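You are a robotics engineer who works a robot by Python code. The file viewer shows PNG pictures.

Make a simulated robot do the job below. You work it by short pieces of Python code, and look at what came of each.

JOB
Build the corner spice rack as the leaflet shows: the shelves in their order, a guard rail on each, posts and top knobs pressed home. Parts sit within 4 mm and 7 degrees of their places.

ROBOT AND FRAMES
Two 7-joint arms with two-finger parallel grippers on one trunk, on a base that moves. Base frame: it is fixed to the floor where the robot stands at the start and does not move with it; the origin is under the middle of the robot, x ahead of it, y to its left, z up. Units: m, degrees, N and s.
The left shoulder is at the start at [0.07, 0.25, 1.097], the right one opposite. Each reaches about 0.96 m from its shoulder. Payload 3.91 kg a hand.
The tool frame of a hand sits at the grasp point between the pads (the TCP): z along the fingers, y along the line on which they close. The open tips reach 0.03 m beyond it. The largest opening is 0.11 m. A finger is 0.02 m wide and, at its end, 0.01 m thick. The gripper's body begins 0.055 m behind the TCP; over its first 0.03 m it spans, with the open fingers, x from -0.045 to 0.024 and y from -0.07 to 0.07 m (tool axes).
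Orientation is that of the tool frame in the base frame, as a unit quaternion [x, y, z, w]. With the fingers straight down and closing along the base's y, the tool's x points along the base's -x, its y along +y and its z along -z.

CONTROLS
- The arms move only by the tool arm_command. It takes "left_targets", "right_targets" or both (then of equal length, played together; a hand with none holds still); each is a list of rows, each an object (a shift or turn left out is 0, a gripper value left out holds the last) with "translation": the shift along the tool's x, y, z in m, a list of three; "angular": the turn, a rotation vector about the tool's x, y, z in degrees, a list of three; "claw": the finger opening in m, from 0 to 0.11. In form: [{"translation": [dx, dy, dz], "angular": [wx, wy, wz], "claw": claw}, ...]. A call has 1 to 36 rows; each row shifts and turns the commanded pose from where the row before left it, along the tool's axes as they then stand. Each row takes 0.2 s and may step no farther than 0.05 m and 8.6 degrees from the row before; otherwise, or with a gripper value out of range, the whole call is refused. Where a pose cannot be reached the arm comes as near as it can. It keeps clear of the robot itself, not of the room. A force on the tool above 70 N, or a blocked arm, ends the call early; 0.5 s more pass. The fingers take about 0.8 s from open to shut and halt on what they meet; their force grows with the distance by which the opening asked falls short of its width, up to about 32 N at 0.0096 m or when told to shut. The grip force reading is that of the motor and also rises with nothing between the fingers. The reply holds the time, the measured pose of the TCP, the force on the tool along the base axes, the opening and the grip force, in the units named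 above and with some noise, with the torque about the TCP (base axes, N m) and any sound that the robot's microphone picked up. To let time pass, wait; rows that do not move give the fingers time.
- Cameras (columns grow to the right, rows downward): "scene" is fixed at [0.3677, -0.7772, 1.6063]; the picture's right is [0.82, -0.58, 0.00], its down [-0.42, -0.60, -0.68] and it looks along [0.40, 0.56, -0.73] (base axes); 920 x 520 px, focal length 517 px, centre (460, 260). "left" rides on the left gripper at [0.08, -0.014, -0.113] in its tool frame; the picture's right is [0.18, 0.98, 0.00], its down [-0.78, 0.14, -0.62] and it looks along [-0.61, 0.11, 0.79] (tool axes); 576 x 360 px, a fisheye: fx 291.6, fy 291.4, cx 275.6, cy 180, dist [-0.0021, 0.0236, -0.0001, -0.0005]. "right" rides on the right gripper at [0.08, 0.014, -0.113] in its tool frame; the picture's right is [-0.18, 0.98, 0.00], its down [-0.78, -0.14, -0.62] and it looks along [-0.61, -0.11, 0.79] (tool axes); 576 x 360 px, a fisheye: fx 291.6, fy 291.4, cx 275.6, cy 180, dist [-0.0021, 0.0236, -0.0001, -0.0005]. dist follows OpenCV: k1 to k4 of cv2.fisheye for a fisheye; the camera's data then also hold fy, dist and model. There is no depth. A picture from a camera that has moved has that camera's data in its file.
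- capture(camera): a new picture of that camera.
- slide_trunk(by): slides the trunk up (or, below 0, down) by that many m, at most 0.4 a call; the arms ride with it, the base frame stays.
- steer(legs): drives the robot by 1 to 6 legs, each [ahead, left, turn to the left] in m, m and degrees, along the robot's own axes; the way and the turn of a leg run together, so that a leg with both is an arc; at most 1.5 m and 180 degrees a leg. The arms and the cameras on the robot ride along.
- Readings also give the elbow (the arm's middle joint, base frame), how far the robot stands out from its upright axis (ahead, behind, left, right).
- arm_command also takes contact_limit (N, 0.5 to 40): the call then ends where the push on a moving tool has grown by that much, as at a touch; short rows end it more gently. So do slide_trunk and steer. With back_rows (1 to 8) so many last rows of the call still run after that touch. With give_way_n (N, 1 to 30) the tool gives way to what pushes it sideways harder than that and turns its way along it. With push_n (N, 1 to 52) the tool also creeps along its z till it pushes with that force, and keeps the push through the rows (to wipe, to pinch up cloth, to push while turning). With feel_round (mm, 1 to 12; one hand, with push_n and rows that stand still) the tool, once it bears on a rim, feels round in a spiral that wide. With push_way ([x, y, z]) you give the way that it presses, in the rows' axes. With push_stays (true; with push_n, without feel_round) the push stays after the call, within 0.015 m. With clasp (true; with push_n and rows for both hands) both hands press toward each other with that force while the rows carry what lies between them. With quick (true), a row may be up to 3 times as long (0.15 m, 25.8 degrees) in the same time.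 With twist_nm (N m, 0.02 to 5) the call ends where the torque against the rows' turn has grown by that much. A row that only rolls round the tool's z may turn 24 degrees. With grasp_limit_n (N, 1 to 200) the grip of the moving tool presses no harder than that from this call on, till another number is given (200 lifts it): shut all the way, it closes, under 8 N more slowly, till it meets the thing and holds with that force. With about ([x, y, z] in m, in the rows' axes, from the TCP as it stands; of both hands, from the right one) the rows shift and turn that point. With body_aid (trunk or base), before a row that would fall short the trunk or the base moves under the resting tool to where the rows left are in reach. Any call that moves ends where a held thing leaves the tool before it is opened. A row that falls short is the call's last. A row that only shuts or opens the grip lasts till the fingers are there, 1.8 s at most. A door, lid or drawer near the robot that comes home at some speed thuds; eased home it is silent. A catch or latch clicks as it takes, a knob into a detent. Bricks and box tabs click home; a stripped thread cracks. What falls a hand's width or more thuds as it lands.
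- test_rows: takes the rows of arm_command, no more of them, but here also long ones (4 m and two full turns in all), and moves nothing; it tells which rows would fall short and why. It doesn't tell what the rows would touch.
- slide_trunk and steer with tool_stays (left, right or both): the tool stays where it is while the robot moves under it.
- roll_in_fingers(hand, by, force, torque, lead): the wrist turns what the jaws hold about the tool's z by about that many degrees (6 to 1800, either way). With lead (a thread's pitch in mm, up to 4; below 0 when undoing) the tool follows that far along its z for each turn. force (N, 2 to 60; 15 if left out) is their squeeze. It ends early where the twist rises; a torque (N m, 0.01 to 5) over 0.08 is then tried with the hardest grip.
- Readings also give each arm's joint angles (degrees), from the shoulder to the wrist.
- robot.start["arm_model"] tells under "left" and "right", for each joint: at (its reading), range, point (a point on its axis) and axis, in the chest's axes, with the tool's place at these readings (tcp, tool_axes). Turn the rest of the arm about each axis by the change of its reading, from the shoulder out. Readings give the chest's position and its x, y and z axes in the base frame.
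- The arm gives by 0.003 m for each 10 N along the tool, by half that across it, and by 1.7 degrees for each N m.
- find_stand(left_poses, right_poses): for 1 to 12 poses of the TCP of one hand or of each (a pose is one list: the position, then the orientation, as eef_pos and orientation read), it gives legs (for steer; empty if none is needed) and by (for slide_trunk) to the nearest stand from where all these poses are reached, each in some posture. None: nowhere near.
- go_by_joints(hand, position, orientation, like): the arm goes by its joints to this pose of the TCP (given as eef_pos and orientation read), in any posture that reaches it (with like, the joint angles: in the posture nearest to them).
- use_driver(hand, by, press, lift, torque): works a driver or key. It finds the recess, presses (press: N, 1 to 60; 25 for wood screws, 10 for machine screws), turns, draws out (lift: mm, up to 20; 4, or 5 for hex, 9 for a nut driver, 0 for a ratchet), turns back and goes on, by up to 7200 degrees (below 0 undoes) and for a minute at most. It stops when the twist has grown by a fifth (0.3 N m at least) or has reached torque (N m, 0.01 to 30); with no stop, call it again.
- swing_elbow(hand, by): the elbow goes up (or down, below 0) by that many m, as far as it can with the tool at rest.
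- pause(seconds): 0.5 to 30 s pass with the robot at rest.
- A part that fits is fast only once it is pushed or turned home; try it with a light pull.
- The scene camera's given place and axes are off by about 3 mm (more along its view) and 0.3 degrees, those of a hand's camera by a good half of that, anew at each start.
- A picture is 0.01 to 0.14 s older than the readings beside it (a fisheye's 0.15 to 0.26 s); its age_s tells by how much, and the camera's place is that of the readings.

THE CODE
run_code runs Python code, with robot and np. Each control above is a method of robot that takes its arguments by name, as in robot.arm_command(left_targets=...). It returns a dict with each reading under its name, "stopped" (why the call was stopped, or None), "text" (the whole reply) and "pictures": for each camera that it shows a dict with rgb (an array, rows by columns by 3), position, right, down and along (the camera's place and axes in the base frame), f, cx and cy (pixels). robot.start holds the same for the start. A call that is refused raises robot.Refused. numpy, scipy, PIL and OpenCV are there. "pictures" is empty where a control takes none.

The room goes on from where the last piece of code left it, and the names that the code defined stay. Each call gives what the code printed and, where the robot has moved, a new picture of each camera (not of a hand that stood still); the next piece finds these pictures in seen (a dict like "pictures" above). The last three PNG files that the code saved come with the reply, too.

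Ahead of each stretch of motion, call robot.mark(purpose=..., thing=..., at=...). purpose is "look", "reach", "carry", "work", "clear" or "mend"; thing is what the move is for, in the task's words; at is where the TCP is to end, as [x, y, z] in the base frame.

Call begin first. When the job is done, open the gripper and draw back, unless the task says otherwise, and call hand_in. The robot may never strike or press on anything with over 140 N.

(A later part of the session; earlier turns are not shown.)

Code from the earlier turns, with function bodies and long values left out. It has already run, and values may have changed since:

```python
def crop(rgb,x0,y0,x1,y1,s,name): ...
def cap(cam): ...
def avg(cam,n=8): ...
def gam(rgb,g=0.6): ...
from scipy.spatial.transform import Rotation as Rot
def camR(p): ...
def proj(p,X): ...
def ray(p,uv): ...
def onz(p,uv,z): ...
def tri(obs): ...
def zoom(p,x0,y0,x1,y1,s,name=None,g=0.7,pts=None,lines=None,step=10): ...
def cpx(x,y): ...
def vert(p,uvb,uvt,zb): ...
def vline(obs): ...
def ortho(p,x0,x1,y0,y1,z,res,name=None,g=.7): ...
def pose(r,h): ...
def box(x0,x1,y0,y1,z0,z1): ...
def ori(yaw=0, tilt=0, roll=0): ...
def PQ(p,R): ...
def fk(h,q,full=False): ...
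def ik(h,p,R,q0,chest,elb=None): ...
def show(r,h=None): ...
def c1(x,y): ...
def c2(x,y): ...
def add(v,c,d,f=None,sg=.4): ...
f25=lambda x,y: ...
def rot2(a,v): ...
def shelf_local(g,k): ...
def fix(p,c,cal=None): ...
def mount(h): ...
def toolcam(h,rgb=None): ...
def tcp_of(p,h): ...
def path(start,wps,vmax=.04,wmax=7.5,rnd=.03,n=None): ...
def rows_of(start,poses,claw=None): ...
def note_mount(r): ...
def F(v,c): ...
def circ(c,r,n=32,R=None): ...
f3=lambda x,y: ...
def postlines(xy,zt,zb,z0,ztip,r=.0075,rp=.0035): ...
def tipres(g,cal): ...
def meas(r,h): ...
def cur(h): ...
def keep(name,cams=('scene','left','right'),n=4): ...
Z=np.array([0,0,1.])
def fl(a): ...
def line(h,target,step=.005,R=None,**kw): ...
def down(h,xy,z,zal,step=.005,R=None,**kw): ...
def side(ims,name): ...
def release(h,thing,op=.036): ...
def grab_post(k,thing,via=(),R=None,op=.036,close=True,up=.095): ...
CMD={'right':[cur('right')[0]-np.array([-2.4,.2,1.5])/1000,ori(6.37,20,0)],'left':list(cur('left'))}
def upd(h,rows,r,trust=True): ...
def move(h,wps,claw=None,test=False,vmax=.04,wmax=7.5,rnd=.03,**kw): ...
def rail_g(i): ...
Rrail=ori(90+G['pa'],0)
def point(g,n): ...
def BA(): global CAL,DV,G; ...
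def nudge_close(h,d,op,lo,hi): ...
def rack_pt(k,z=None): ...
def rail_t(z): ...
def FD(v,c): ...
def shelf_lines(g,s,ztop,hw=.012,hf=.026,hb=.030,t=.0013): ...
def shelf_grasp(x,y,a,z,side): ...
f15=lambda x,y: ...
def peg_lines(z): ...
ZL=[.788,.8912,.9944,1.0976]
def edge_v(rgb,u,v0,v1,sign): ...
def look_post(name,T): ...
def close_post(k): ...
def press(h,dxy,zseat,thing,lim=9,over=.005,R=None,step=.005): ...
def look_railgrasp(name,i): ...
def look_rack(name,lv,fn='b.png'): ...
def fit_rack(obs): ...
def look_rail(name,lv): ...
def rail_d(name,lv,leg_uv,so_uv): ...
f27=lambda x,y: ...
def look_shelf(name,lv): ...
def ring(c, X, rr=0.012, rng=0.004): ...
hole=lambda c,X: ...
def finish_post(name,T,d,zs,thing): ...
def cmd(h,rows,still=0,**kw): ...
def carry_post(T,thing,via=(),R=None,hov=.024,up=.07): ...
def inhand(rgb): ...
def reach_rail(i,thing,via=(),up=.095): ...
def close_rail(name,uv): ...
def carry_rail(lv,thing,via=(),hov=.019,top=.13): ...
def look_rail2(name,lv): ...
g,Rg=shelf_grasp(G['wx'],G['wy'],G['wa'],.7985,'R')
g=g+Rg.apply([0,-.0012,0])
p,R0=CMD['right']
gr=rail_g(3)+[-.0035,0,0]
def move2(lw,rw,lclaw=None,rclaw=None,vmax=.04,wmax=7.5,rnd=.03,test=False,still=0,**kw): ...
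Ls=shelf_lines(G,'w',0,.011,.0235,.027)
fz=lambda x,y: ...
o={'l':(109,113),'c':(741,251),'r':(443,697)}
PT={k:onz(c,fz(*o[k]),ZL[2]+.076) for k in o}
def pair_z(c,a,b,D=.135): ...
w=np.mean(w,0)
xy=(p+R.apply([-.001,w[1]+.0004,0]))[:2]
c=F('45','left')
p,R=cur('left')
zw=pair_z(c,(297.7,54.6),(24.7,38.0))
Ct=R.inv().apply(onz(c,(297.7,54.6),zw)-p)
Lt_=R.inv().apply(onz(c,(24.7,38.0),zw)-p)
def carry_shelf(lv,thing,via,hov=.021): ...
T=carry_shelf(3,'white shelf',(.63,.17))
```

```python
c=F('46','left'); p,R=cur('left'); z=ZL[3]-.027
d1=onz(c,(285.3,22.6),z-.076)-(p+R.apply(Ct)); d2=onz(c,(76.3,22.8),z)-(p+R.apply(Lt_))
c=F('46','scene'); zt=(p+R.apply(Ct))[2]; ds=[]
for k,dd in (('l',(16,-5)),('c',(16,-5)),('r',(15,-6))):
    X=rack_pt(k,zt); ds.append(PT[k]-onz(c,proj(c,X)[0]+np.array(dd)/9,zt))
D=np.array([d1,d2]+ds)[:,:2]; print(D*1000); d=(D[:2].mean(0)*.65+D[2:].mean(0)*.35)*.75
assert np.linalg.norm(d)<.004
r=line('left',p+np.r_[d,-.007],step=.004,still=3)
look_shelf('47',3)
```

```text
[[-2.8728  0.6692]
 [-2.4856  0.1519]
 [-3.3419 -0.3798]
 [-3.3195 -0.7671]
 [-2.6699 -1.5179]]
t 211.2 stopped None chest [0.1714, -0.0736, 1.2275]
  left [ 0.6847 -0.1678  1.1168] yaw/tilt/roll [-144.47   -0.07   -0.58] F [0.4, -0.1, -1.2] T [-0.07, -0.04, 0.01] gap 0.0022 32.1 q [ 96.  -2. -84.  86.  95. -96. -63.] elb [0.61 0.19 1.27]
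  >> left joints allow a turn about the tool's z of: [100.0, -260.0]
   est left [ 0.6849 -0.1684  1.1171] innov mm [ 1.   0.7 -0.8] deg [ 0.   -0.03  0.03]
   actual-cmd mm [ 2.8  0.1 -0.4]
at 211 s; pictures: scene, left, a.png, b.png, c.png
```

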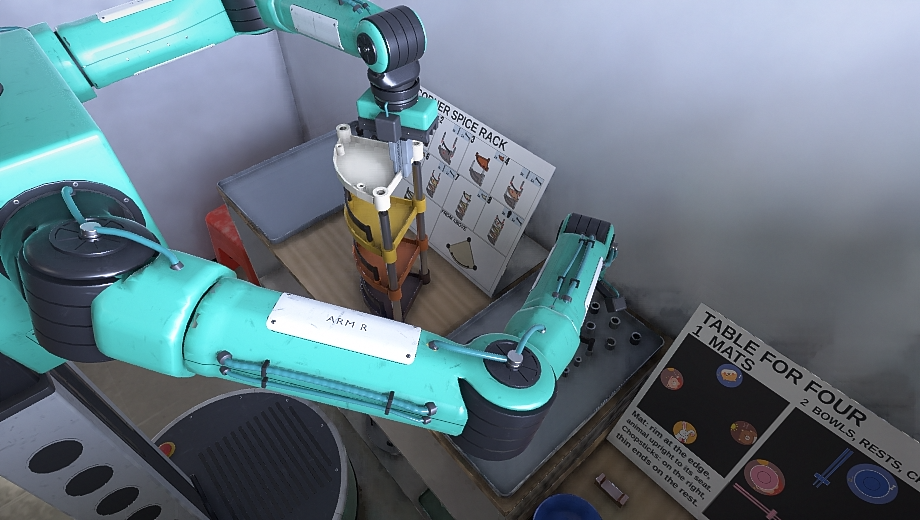

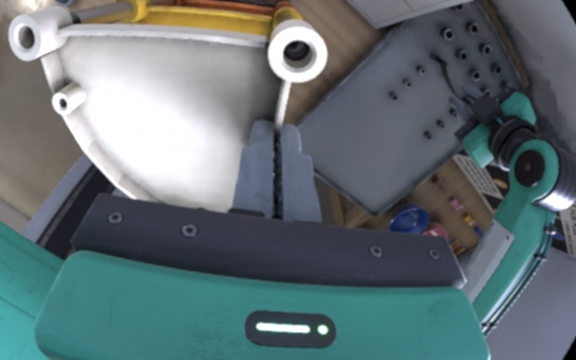

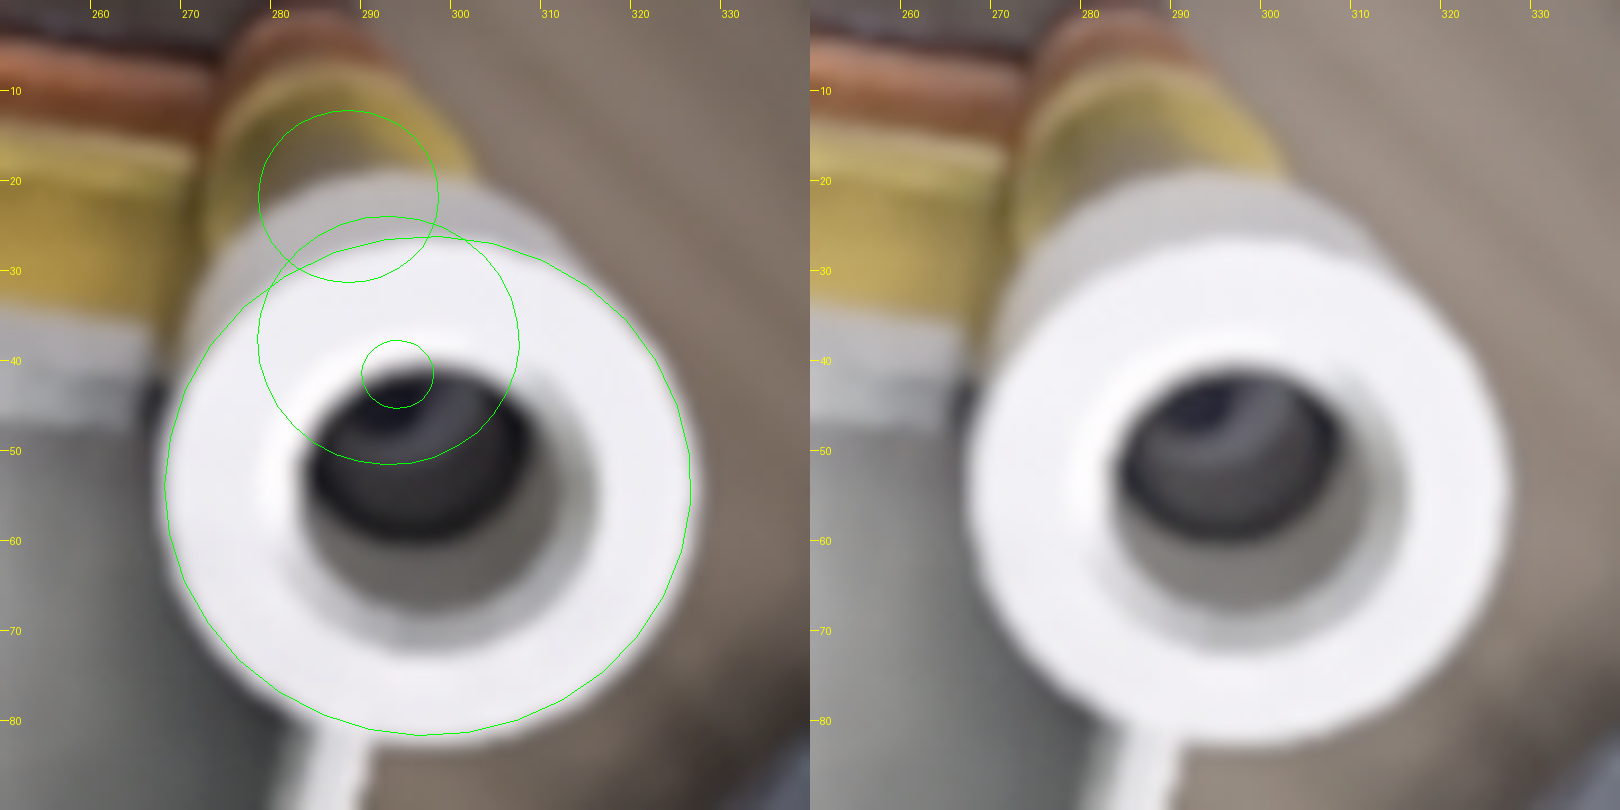

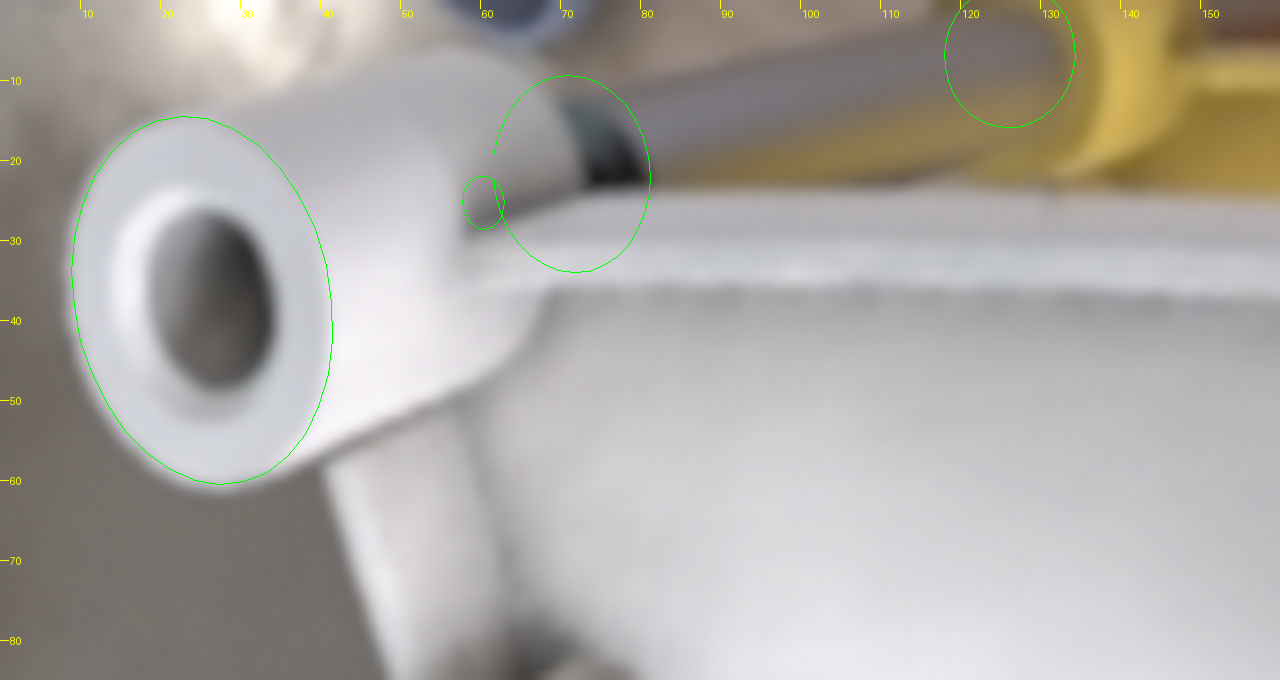

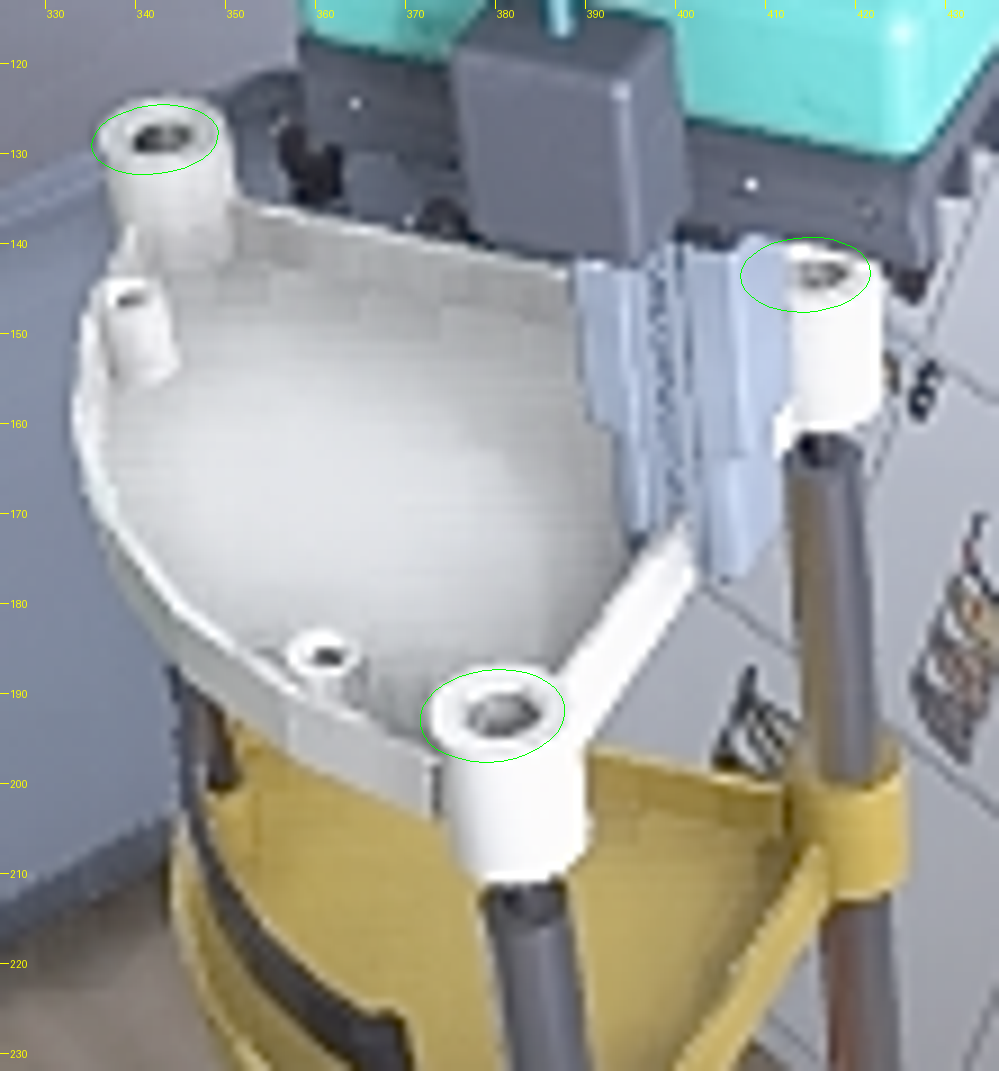

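```python
p,R=cur('left')
r=down('left',p[:2]+[-.0011,-.0002],T[2]-.003,p[2]-.002,step=.0025,contact_limit=7)
keep('48')
c=F('48','scene'); zoom(c,325,115,440,235,9,'a.png',g=1,lines=[proj(c,circ(rack_pt(k,ZL[3]),.012)) for k in 'lcr'])
ims=[zoom(F('8','right'),460,160,555,215,8,g=.6,step=20),zoom(F('28','left'),400,55,490,140,7,g=.6,step=20)]
side(ims,'b.png')
side([zoom(F('21','right'),435,112,530,158,8,g=.6,step=20),zoom(F('35','right'),415,75,510,115,8,g=.6,step=20)],'c.png')
```

```text
t 212.8 stopped None chest [0.1713, -0.0738, 1.2276]
  left [ 0.6824 -0.1681  1.1041] yaw/tilt/roll [-144.61   -0.14   -0.44] F [1.3, -0.1, 5.1] T [-0.18, -0.06, 0.05] gap 0.0022 31.6 q [ 94.  -2. -85.  87.  94. -96. -62.] elb [0.61 0.2  1.26]
  >> left joints allow a turn about the tool's z of: [110.0, -260.0]
   est left [ 0.6828 -0.169   1.1047] innov mm [-1.1 -0.5  4.1] deg [-0.18 -0.15 -0.05]
   actual-cmd mm [ 1.6 -0.3  3.5]
at 213 s; pictures: scene, left, a.png, b.png, c.png
```

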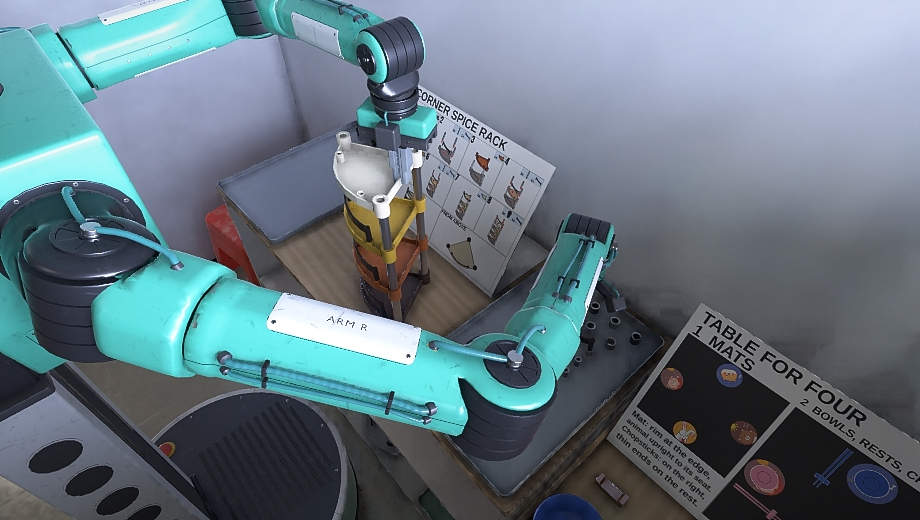

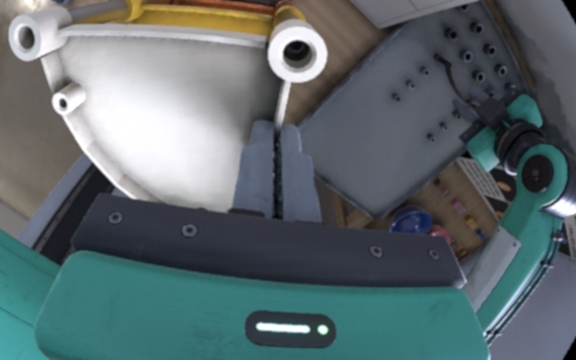

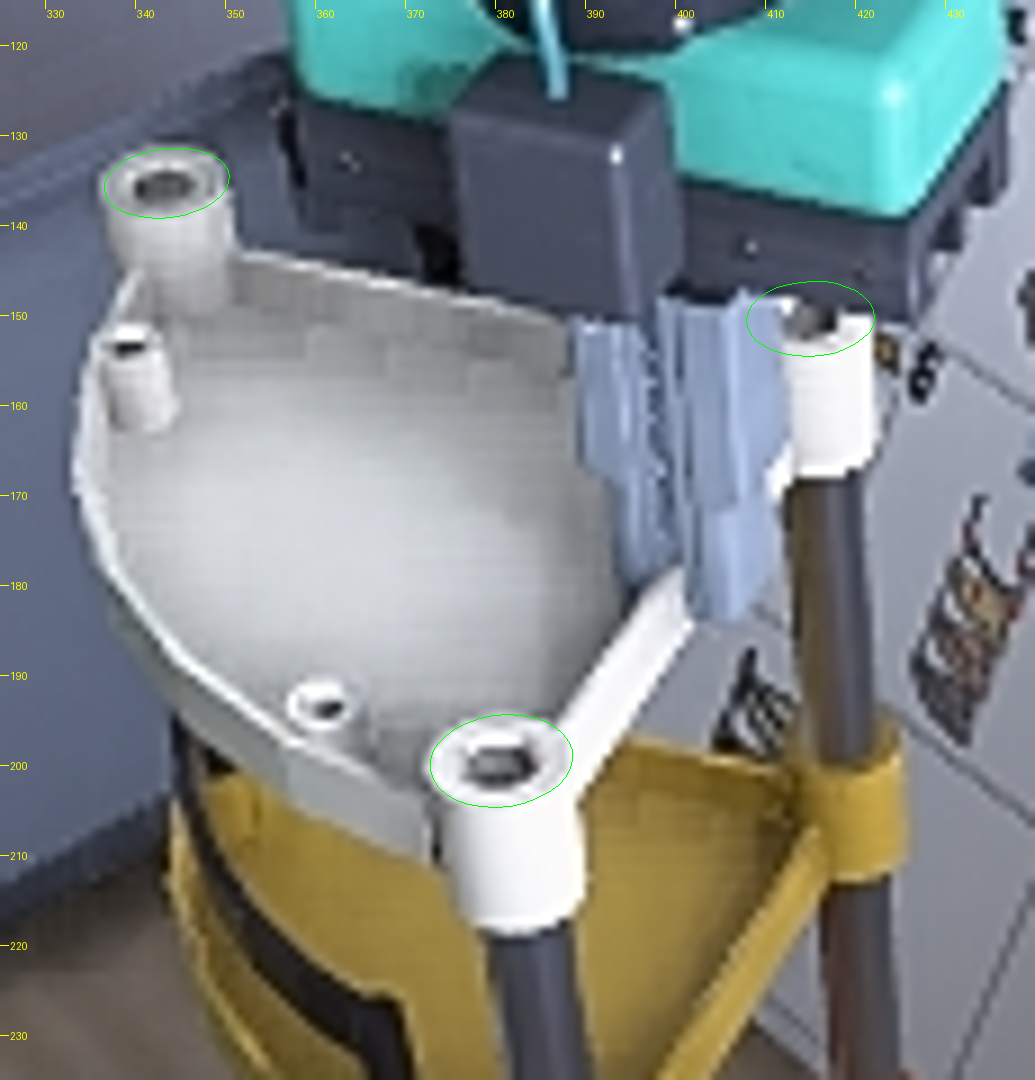

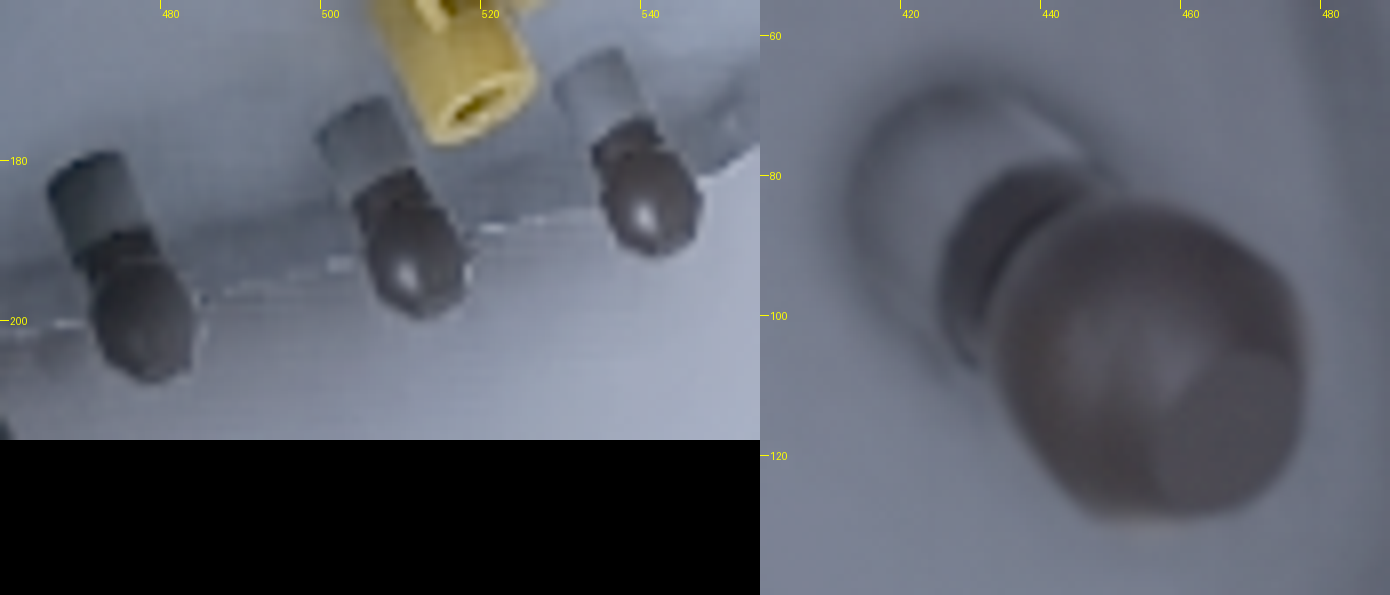

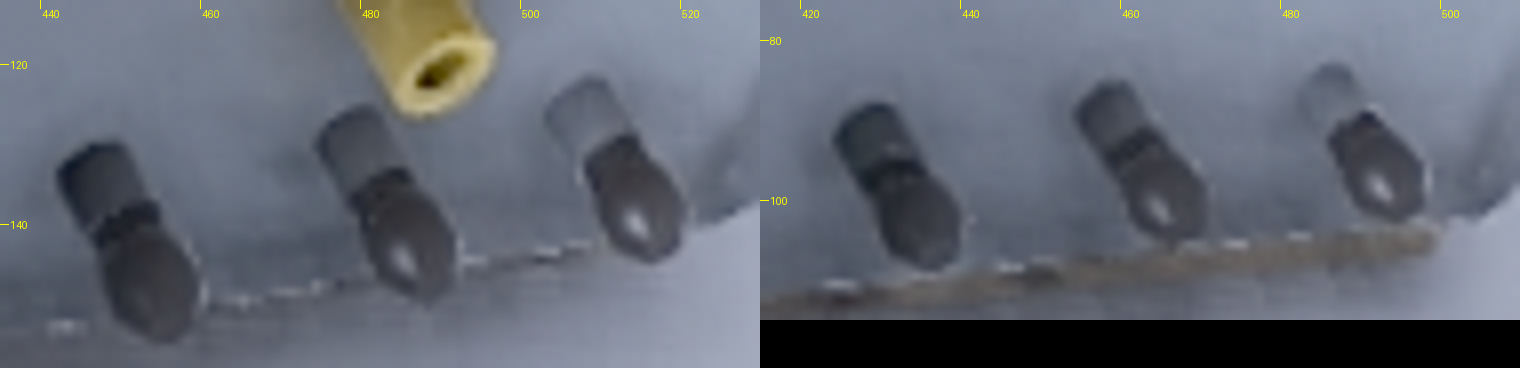

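```python
r8,r21,r35,l28,s0=F('8','right'),F('21','right'),F('35','right'),F('28','left'),F('0','scene')
KN=[tri([(r8,(478,201.0)),(r21,(453.8,147.8)),(r35,(434.8,103)),(l28,(455.4,106.8))]),
    tri([(r8,(512,193.3)),(r21,(486.5,143.2)),(r35,(465.8,99.8)),(s0,(374.5,139.3))]),
    tri([(r8,(541.5,186.3)),(r21,(515,138.7)),(r35,(493.3,97.6)),(s0,(359.5,129.4))])]
for k in KN: print(k)
K=KN[0][0]
def knob_lines(K,R=None):
    R=R or Rot.identity()
    return [circ(K+R.apply(Z)*z,r_,R=R) for z,r_ in ((0,.0105),(.009,.0055),(-.020,.0075))]
a=zoom(l28,400,55,490,140,8,g=.6,step=20,lines=[proj(l28,L) for L in knob_lines(K)])
b=zoom(r8,460,170,500,215,15,g=.6,step=20,lines=[proj(r8,L) for L in knob_lines(K)])
side([a,b],'a.png')
```

```text
(array([0.8834, 0.2731, 0.7983]), [array([-0.27, -0.71]), array([ 0.37, -0.11]), array([0.15, 0.22]), array([1.59, 1.21])])
(array([0.8731, 0.3413, 0.7999]), [array([-0.07, -0.08]), array([ 0.45, -0.11]), array([-0.23,  0.5 ]), array([-0.07,  0.23])])
(array([0.8627, 0.4085, 0.8006]), [array([-0.22, -0.05]), array([ 0.58, -0.07]), array([-0.45,  0.03]), array([-0.04, -0.1 ])])
at 213 s; pictures: a.png
```

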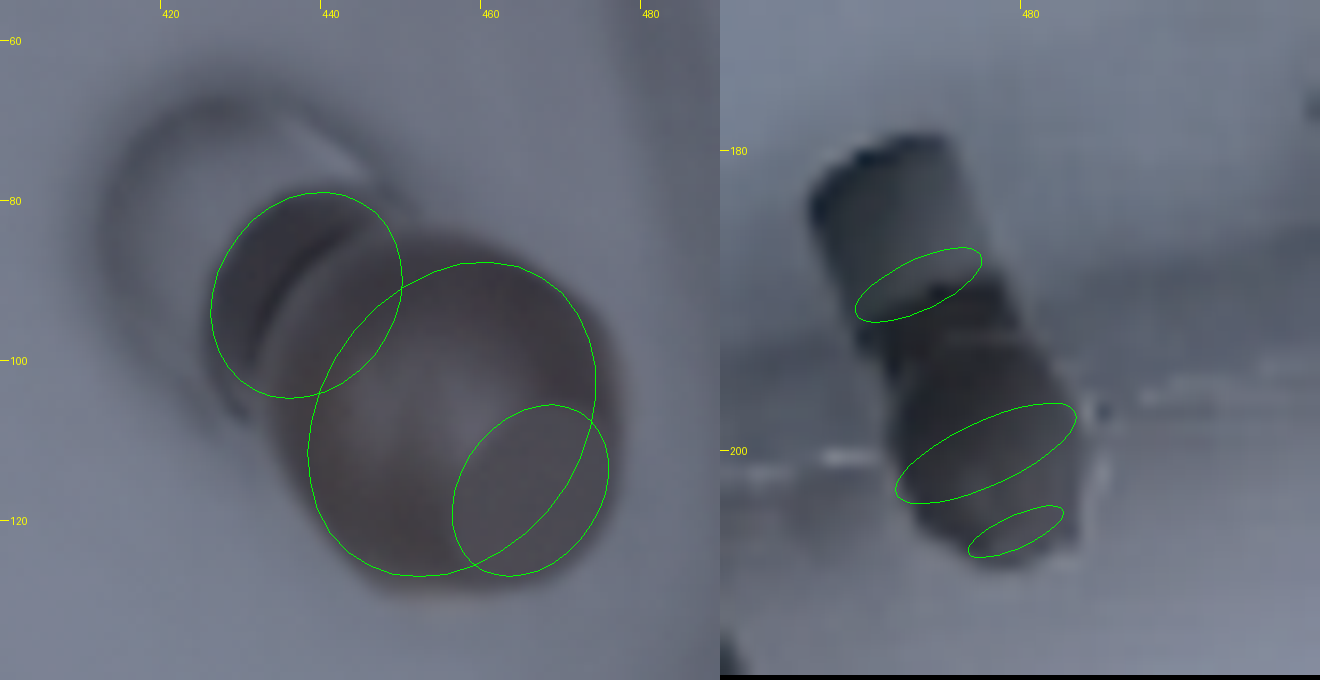

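```python
p,R=cur('left'); robot.mark(purpose='clear',thing='white shelf',at=fl(p+Z*.06))
r=cmd('left',[{'translation':[0,0,-.003]},{'claw':.026}])
KP=[np.r_[k[0][:2],.798] for k in KN]; KP[0][:2]+=[-.0003,.0005]
Rk=ori(7.7,20); ak=Rk.apply(Z); KD=.016
def reach_knob(i,thing,via,up=.06,stop=.04):
    p,R0=CMD['left']; g=KP[i]-ak*KD
    wps=[(p+Z*up,R0)]+via+[(g-ak*.11,Rk),(g-ak*stop,Rk)]
    t=move('left',wps,test=True); assert 'every row' in t['text']
    robot.mark(purpose='reach',thing=thing,at=fl(g))
    return move('left',wps,claw=lambda i,n:.042 if i>2 else None,still=3)
r=reach_knob(0,'first top knob',[((.70,.12,1.16),ori(-70,8))])
def knob_lines(K,R=None):
    R=R or Rot.identity()
    return [circ(K+R.apply(Z)*z,r_,R=R) for z,r_ in ((.005,.011),(-.005,.011),(.0115,.006),(-.017,.0078))]
def look_knob(name,i):
    keep(name); c=F(name,'left'); u,v=proj(c,KP[i])[0]
    a=zoom(c,u-45,v-50,u+45,v+40,8,g=.6,lines=[proj(c,L) for L in knob_lines(KP[i])]); b=zoom(c,u-45,v-50,u+45,v+40,8,g=.6); side([a,b],'a.png')
    print('origin',int(u-45),int(v-50),'top at',proj(c,KP[i]+Z*.0115))
look_knob('49',0)
def look_top(name):
    c=F(name,'scene'); zoom(c,325,115,440,235,9,'b.png',g=1,pts=proj(c,np.array([rack_pt(k,ZL[3]) for k in 'lcr']+[rack_pt(k,ZL[3]-.008) for k in '12'])))
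look_top('49')
```

```text
t 213.5 stopped None chest [0.1712, -0.0735, 1.2274]
  left [ 0.682  -0.1677  1.1041] yaw/tilt/roll [-144.47   -0.14   -0.44] F [0.3, 0.1, -0.3] T [0.0, -0.01, 0.02] gap 0.0259 0.1 q [ 94.  -2. -85.  87.  94. -96. -62.] elb [0.61 0.19 1.26]
  >> left joints allow a turn about the tool's z of: [110.0, -260.0]
   est left [ 0.6824 -0.1686  1.1047] innov mm [-0.4  0.4 -3. ] deg [-0.    0.01  0.08]
   actual-cmd mm [1.1 0.1 0.4]
26 every row is in reach
t 220.3 stopped None chest [0.1722, -0.0734, 1.2271]
  left [0.865  0.2718 0.8523] yaw/tilt/roll [ 7.69 19.97  0.04] F [0.6, 0.2, -0.3] T [-0.01, 0.01, 0.01] gap 0.0419 0.0 q [ 72.  39. -90.  78.  63. -62.  48.] elb [0.49 0.45 1.13]
  >> left joints allow a turn about the tool's z of: [220.0, -130.0]
   est left [0.8652 0.2712 0.8519] innov mm [-0.7  0.2  0.6] deg [0.04 0.22 0.02]
   actual-cmd mm [1.  0.1 1.2]
origin 229 63 top at [[273.127  126.5317]]
at 220 s; pictures: scene, left, a.png, b.png
```

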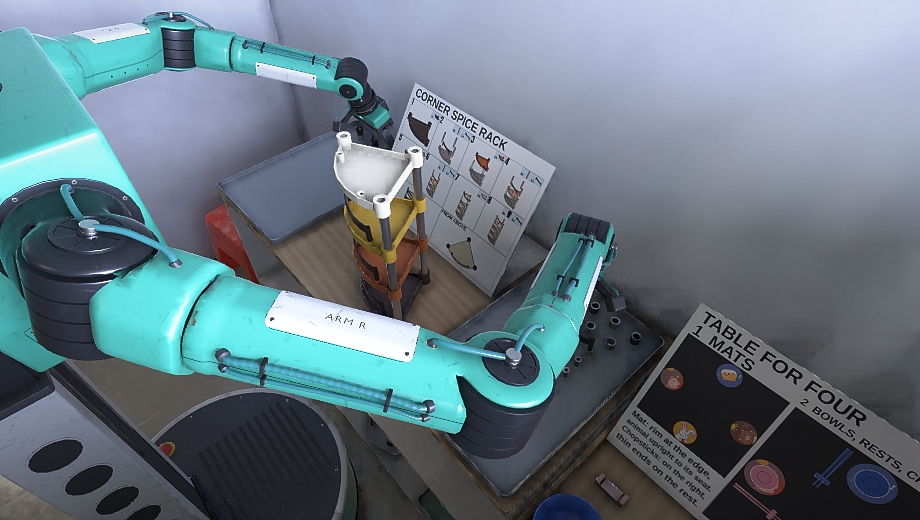

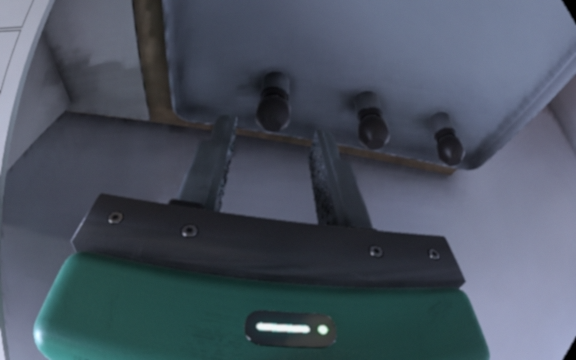

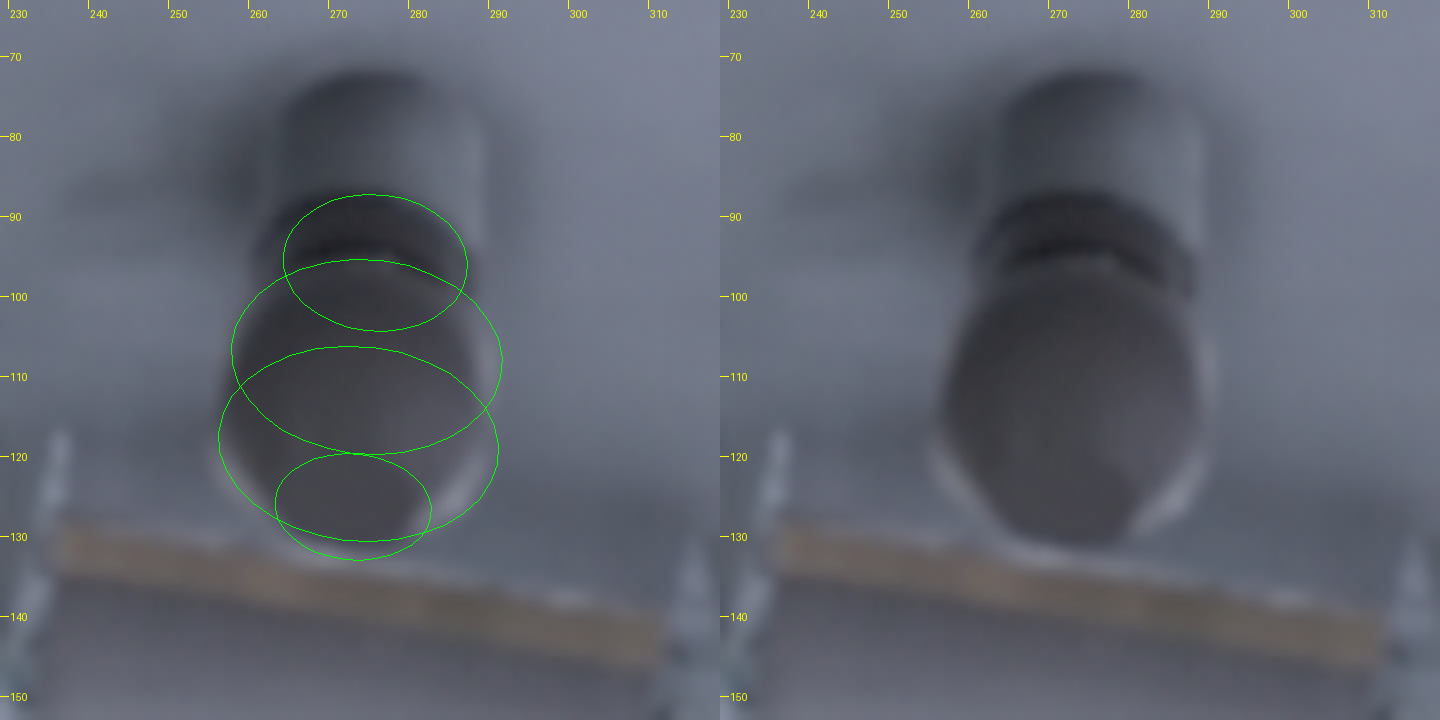

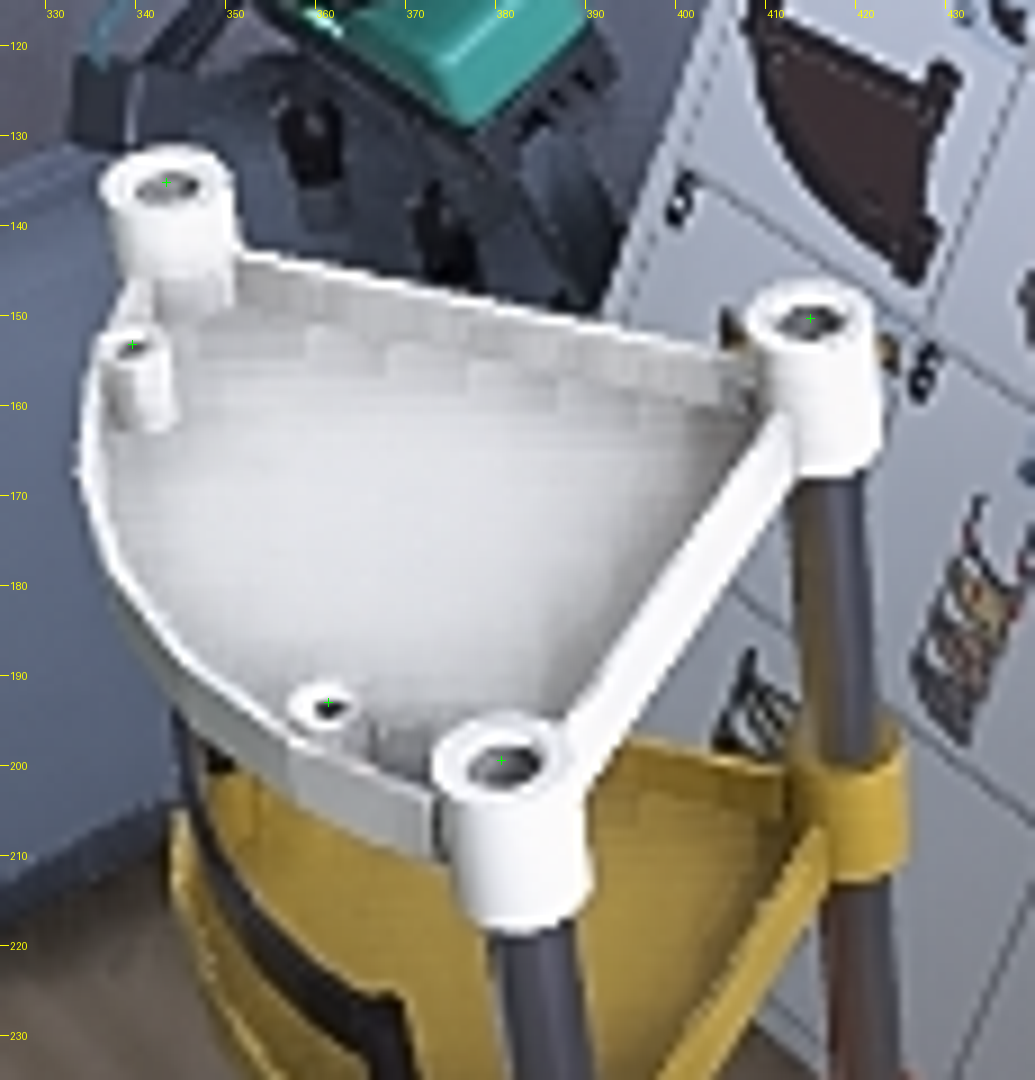

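```python
def grab_knob(i,off=(0,0)):
    g=KP[i]-ak*KD+np.r_[off,0]/1000; st=cur('left')
    r=cmd('left',rows_of(st,path(st,[(g,Rk)],vmax=.02))); assert not r['stopped']
    r=cmd('left',[{'claw':0.0}],still=1); assert .018<r['left_finger_gap']<.024
    p,R=cur('left'); return R.inv().apply(KP[i]+np.r_[off,0]/1000-p)*[1,0,1]
KT=grab_knob(0,(0,-.5)); print(KT)
keep('50',('left',))
G['Ay']-=.0004; G['Ax']-=.0002
Rkp=ori(-20,20)
def carry_knob(k,thing,hov=.022):
    p,R0=CMD['left']; T=rack_pt(k,ZL[3]+.017)-Rkp.apply(KT); print(T)
    wps=[(p+Z*.05,R0),((.80,.25,.95),Rk),((.72,.13,T[2]+.06),ori(-10,20)),(T+Z*.06,Rkp),(T+Z*hov,Rkp)]
    t=move('left',wps,test=True); assert 'every row' in t['text']
    robot.mark(purpose='carry',thing=thing,at=fl(T))
    move('left',wps,still=3); return T
T=carry_knob('c','first top knob')
def look_kplace(name,k):
    keep(name); c=F(name,'left'); p,R=cur('left'); K=p+R.apply(KT)
    Ls=knob_lines(K)+[circ([*K[:2],ZL[3]],.012),circ([*K[:2],ZL[3]-.0008],.0058)]
    a=zoom(c,235,60,320,180,8,g=.7,lines=[proj(c,L) for L in Ls]); b=zoom(c,235,60,320,180,8,g=.7); side([a,b],'a.png')
    H,s=ring(c,[*K[:2],ZL[3]],rng=.006); d=(H-K)[:2]*1000; print('ring',H,s,'d',d)
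    c=F(name,'scene'); X=rack_pt(k,ZL[3]); u,v=proj(c,X)[0]
    zoom(c,u-30,v-45,u+30,v+20,13,'b.png',lines=[proj(c,[X,X+Z*.06])])
    return d
d=look_kplace('51','c')
zoom(F('50','left'),235,60,320,180,8,'c.png',g=.6)
```

```text
t 221.6 stopped None chest [0.1722, -0.0734, 1.2271]
  left [0.8747 0.2737 0.8121] yaw/tilt/roll [ 7.69 19.97  0.04] F [0.1, -0.5, 0.5] T [0.02, 0.03, 0.01] gap 0.0419 0.1 q [ 69.  36. -90.  72.  62. -58.  46.] elb [0.49 0.44 1.11]
  >> left joints allow a turn about the tool's z of: [220.0, -190.0]
   est left [0.8768 0.2727 0.813 ] innov mm [-1.8  0.7 -0.1] deg [0.13 0.08 0.04]
   actual-cmd mm [0.1 0.5 1. ]
t 222.3 stopped None chest [0.1722, -0.0735, 1.2271]
  left [0.8747 0.2738 0.8118] yaw/tilt/roll [ 7.69 19.97  0.04] F [0.0, 0.4, 0.2] T [0.02, 0.02, 0.0] gap 0.0204 32.3 q [ 69.  36. -90.  72.  62. -58.  46.] elb [0.49 0.44 1.11]
  >> left joints allow a turn about the tool's z of: [220.0, -190.0]
   est left [0.8765 0.2729 0.8128] innov mm [-0.9  0.4 -0.4] deg [0.09 0.08 0.02]
   actual-cmd mm [-0.2  0.6  0.8]
[-0.0011 -0.      0.0162]
[ 0.721  -0.1362  1.1291]
21 every row is in reach
t 227.6 stopped None chest [0.1721, -0.0727, 1.2283]
  left [ 0.7224 -0.1369  1.1507] yaw/tilt/roll [-20.1   20.1    0.06] F [0.8, 0.4, -0.6] T [-0.02, 0.01, -0.04] gap 0.0204 31.9 q [ 97.   6. -82.  96.  79. -89.  64.] elb [0.6  0.25 1.28]
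  >> left joints allow a turn about the tool's z of: [230.0, -120.0]
   est left [ 0.7222 -0.1375  1.1509] innov mm [ 0.7 -1.6 -0.8] deg [-0.02 -0.24 -0.12]
   actual-cmd mm [ 1.1 -1.2 -0.2]
ring [ 0.7292 -0.1378  1.0973] 5.18981 d [0.8 2. ]
at 228 s; pictures: scene, left, a.png, b.png, c.png
```

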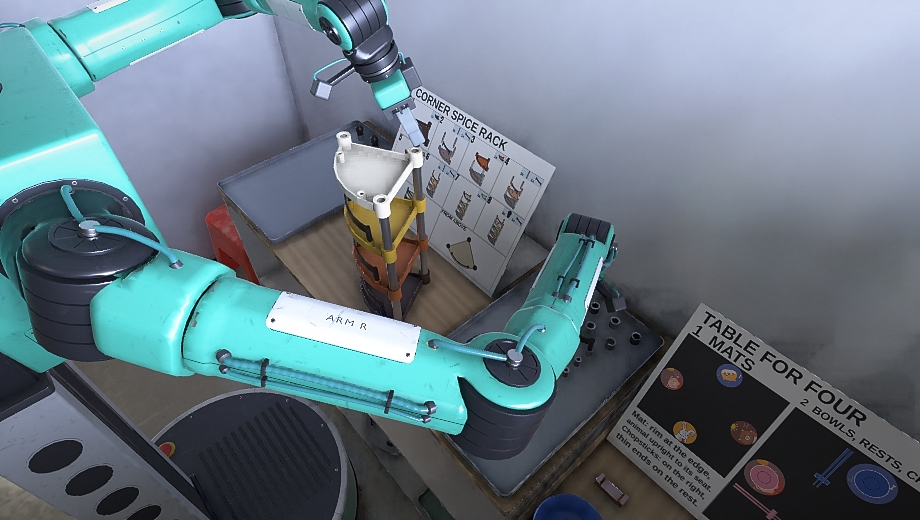

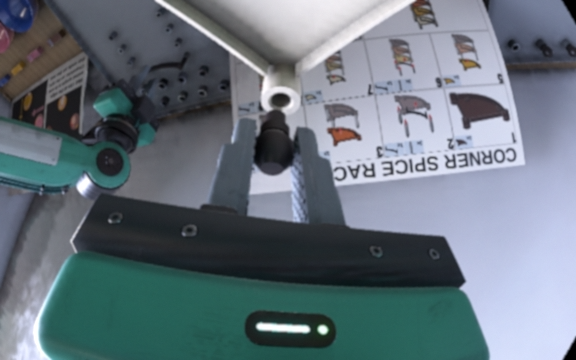

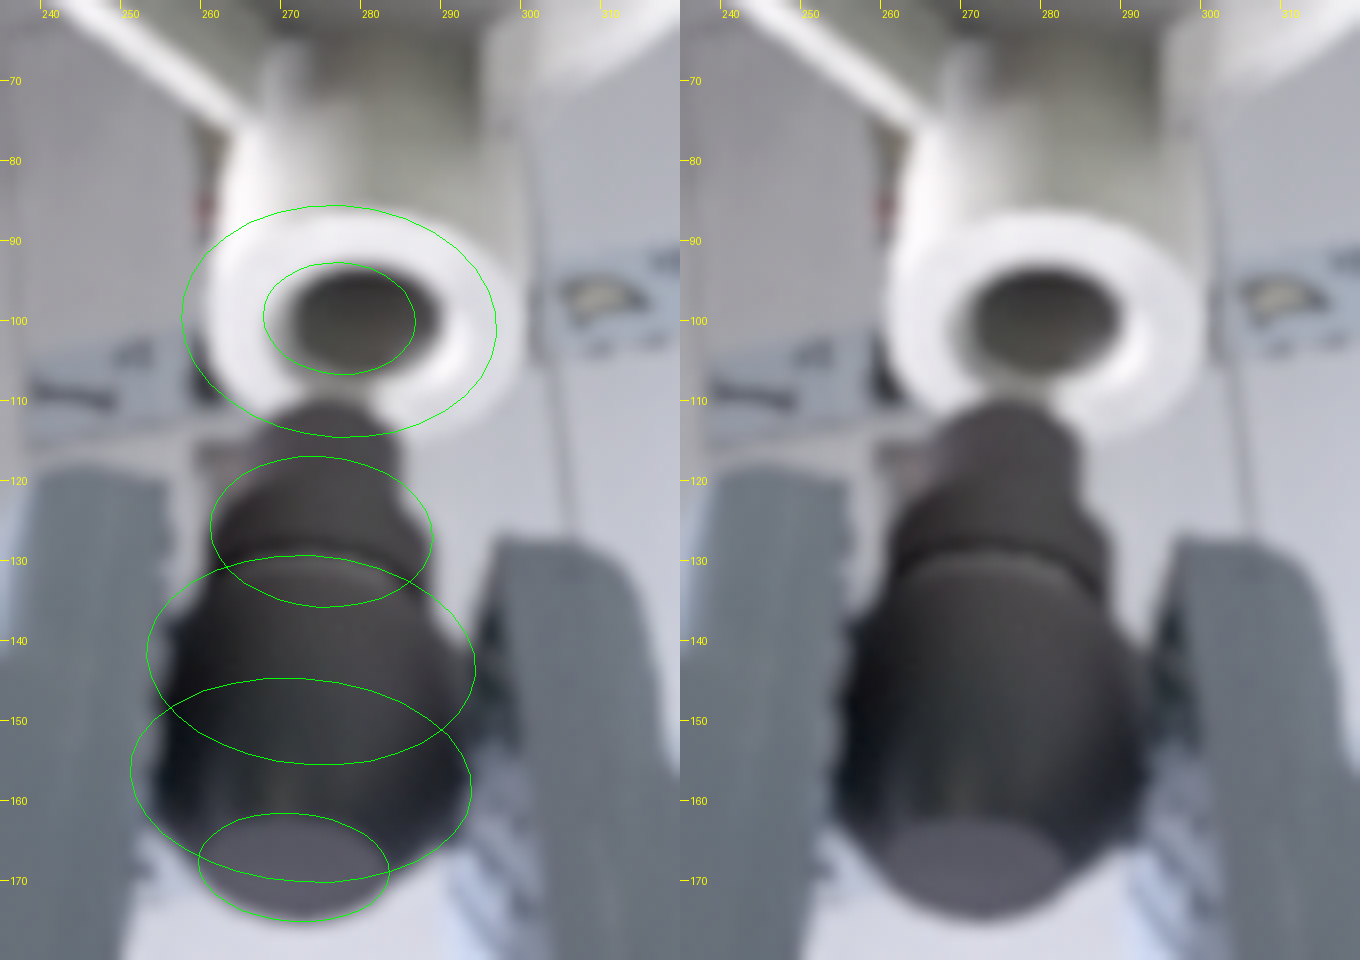

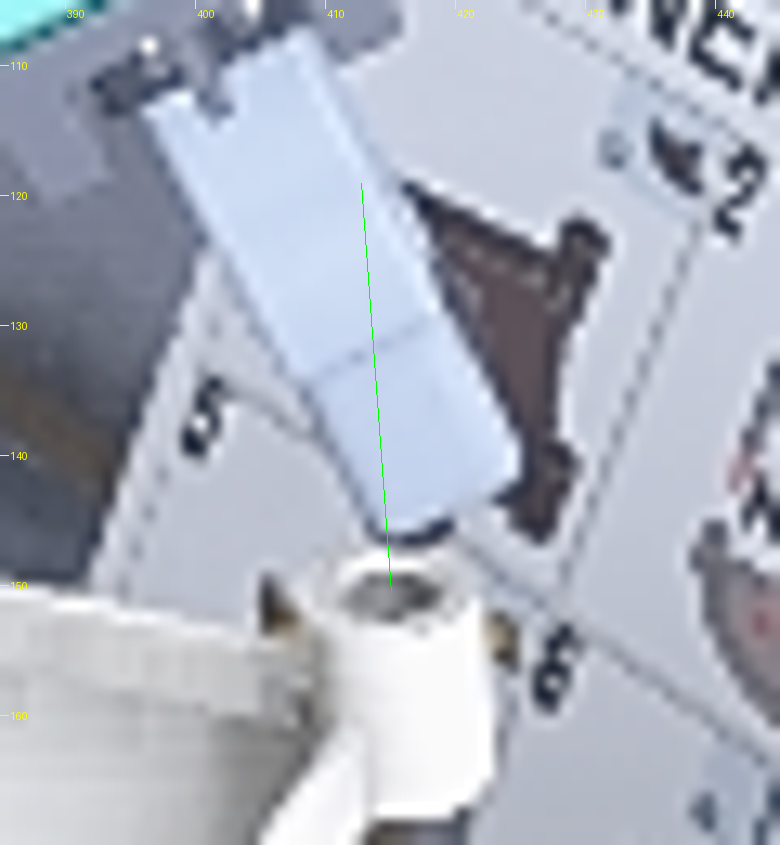

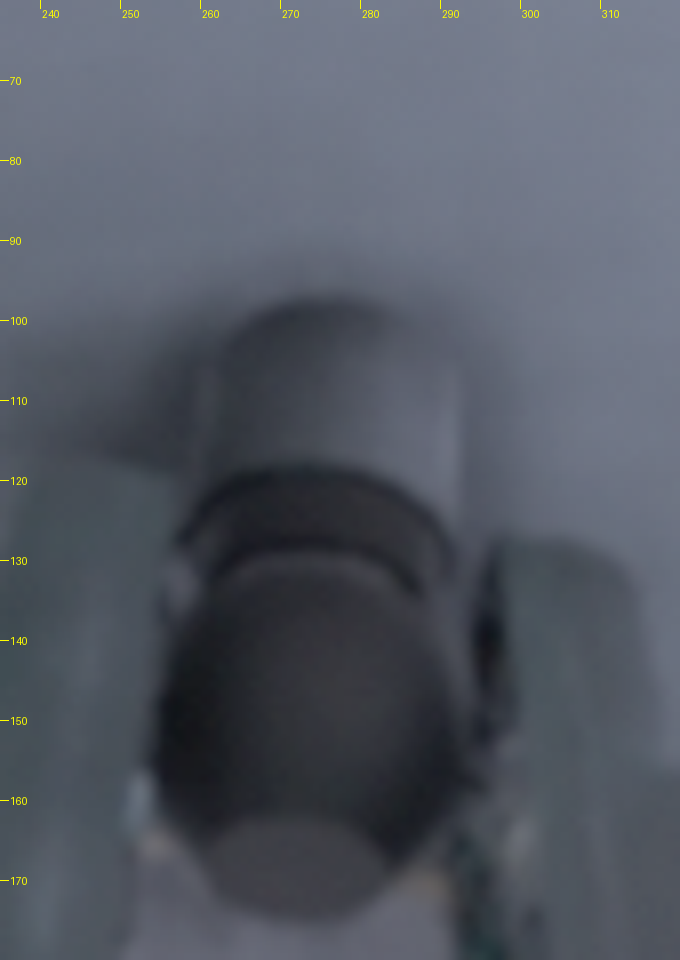

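```python
p,R=cur('left')
r=line('left',p+np.array([-.3,2.1,-4])/1000,step=.005,still=3)
d=look_kplace('52','c')
```

```text
t 228.5 stopped None chest [0.1721, -0.0727, 1.2283]
  left [ 0.722  -0.1344  1.1471] yaw/tilt/roll [-20.1   20.1    0.06] F [-0.5, 0.0, 0.0] T [0.03, 0.02, 0.01] gap 0.0204 32.5 q [ 96.   7. -82.  97.  79. -89.  64.] elb [0.6  0.25 1.27]
  >> left joints allow a turn about the tool's z of: [230.0, -120.0]
   est left [ 0.7218 -0.1353  1.1467] innov mm [-0.3  0.2 -0.3] deg [-0.06  0.   -0.09]
   actual-cmd mm [ 0.9 -1.1 -0.3]
ring [ 0.7292 -0.1392  1.0973] 4.763623 d [ 1.2 -1.6]
at 229 s; pictures: scene, left, a.png, b.png
```

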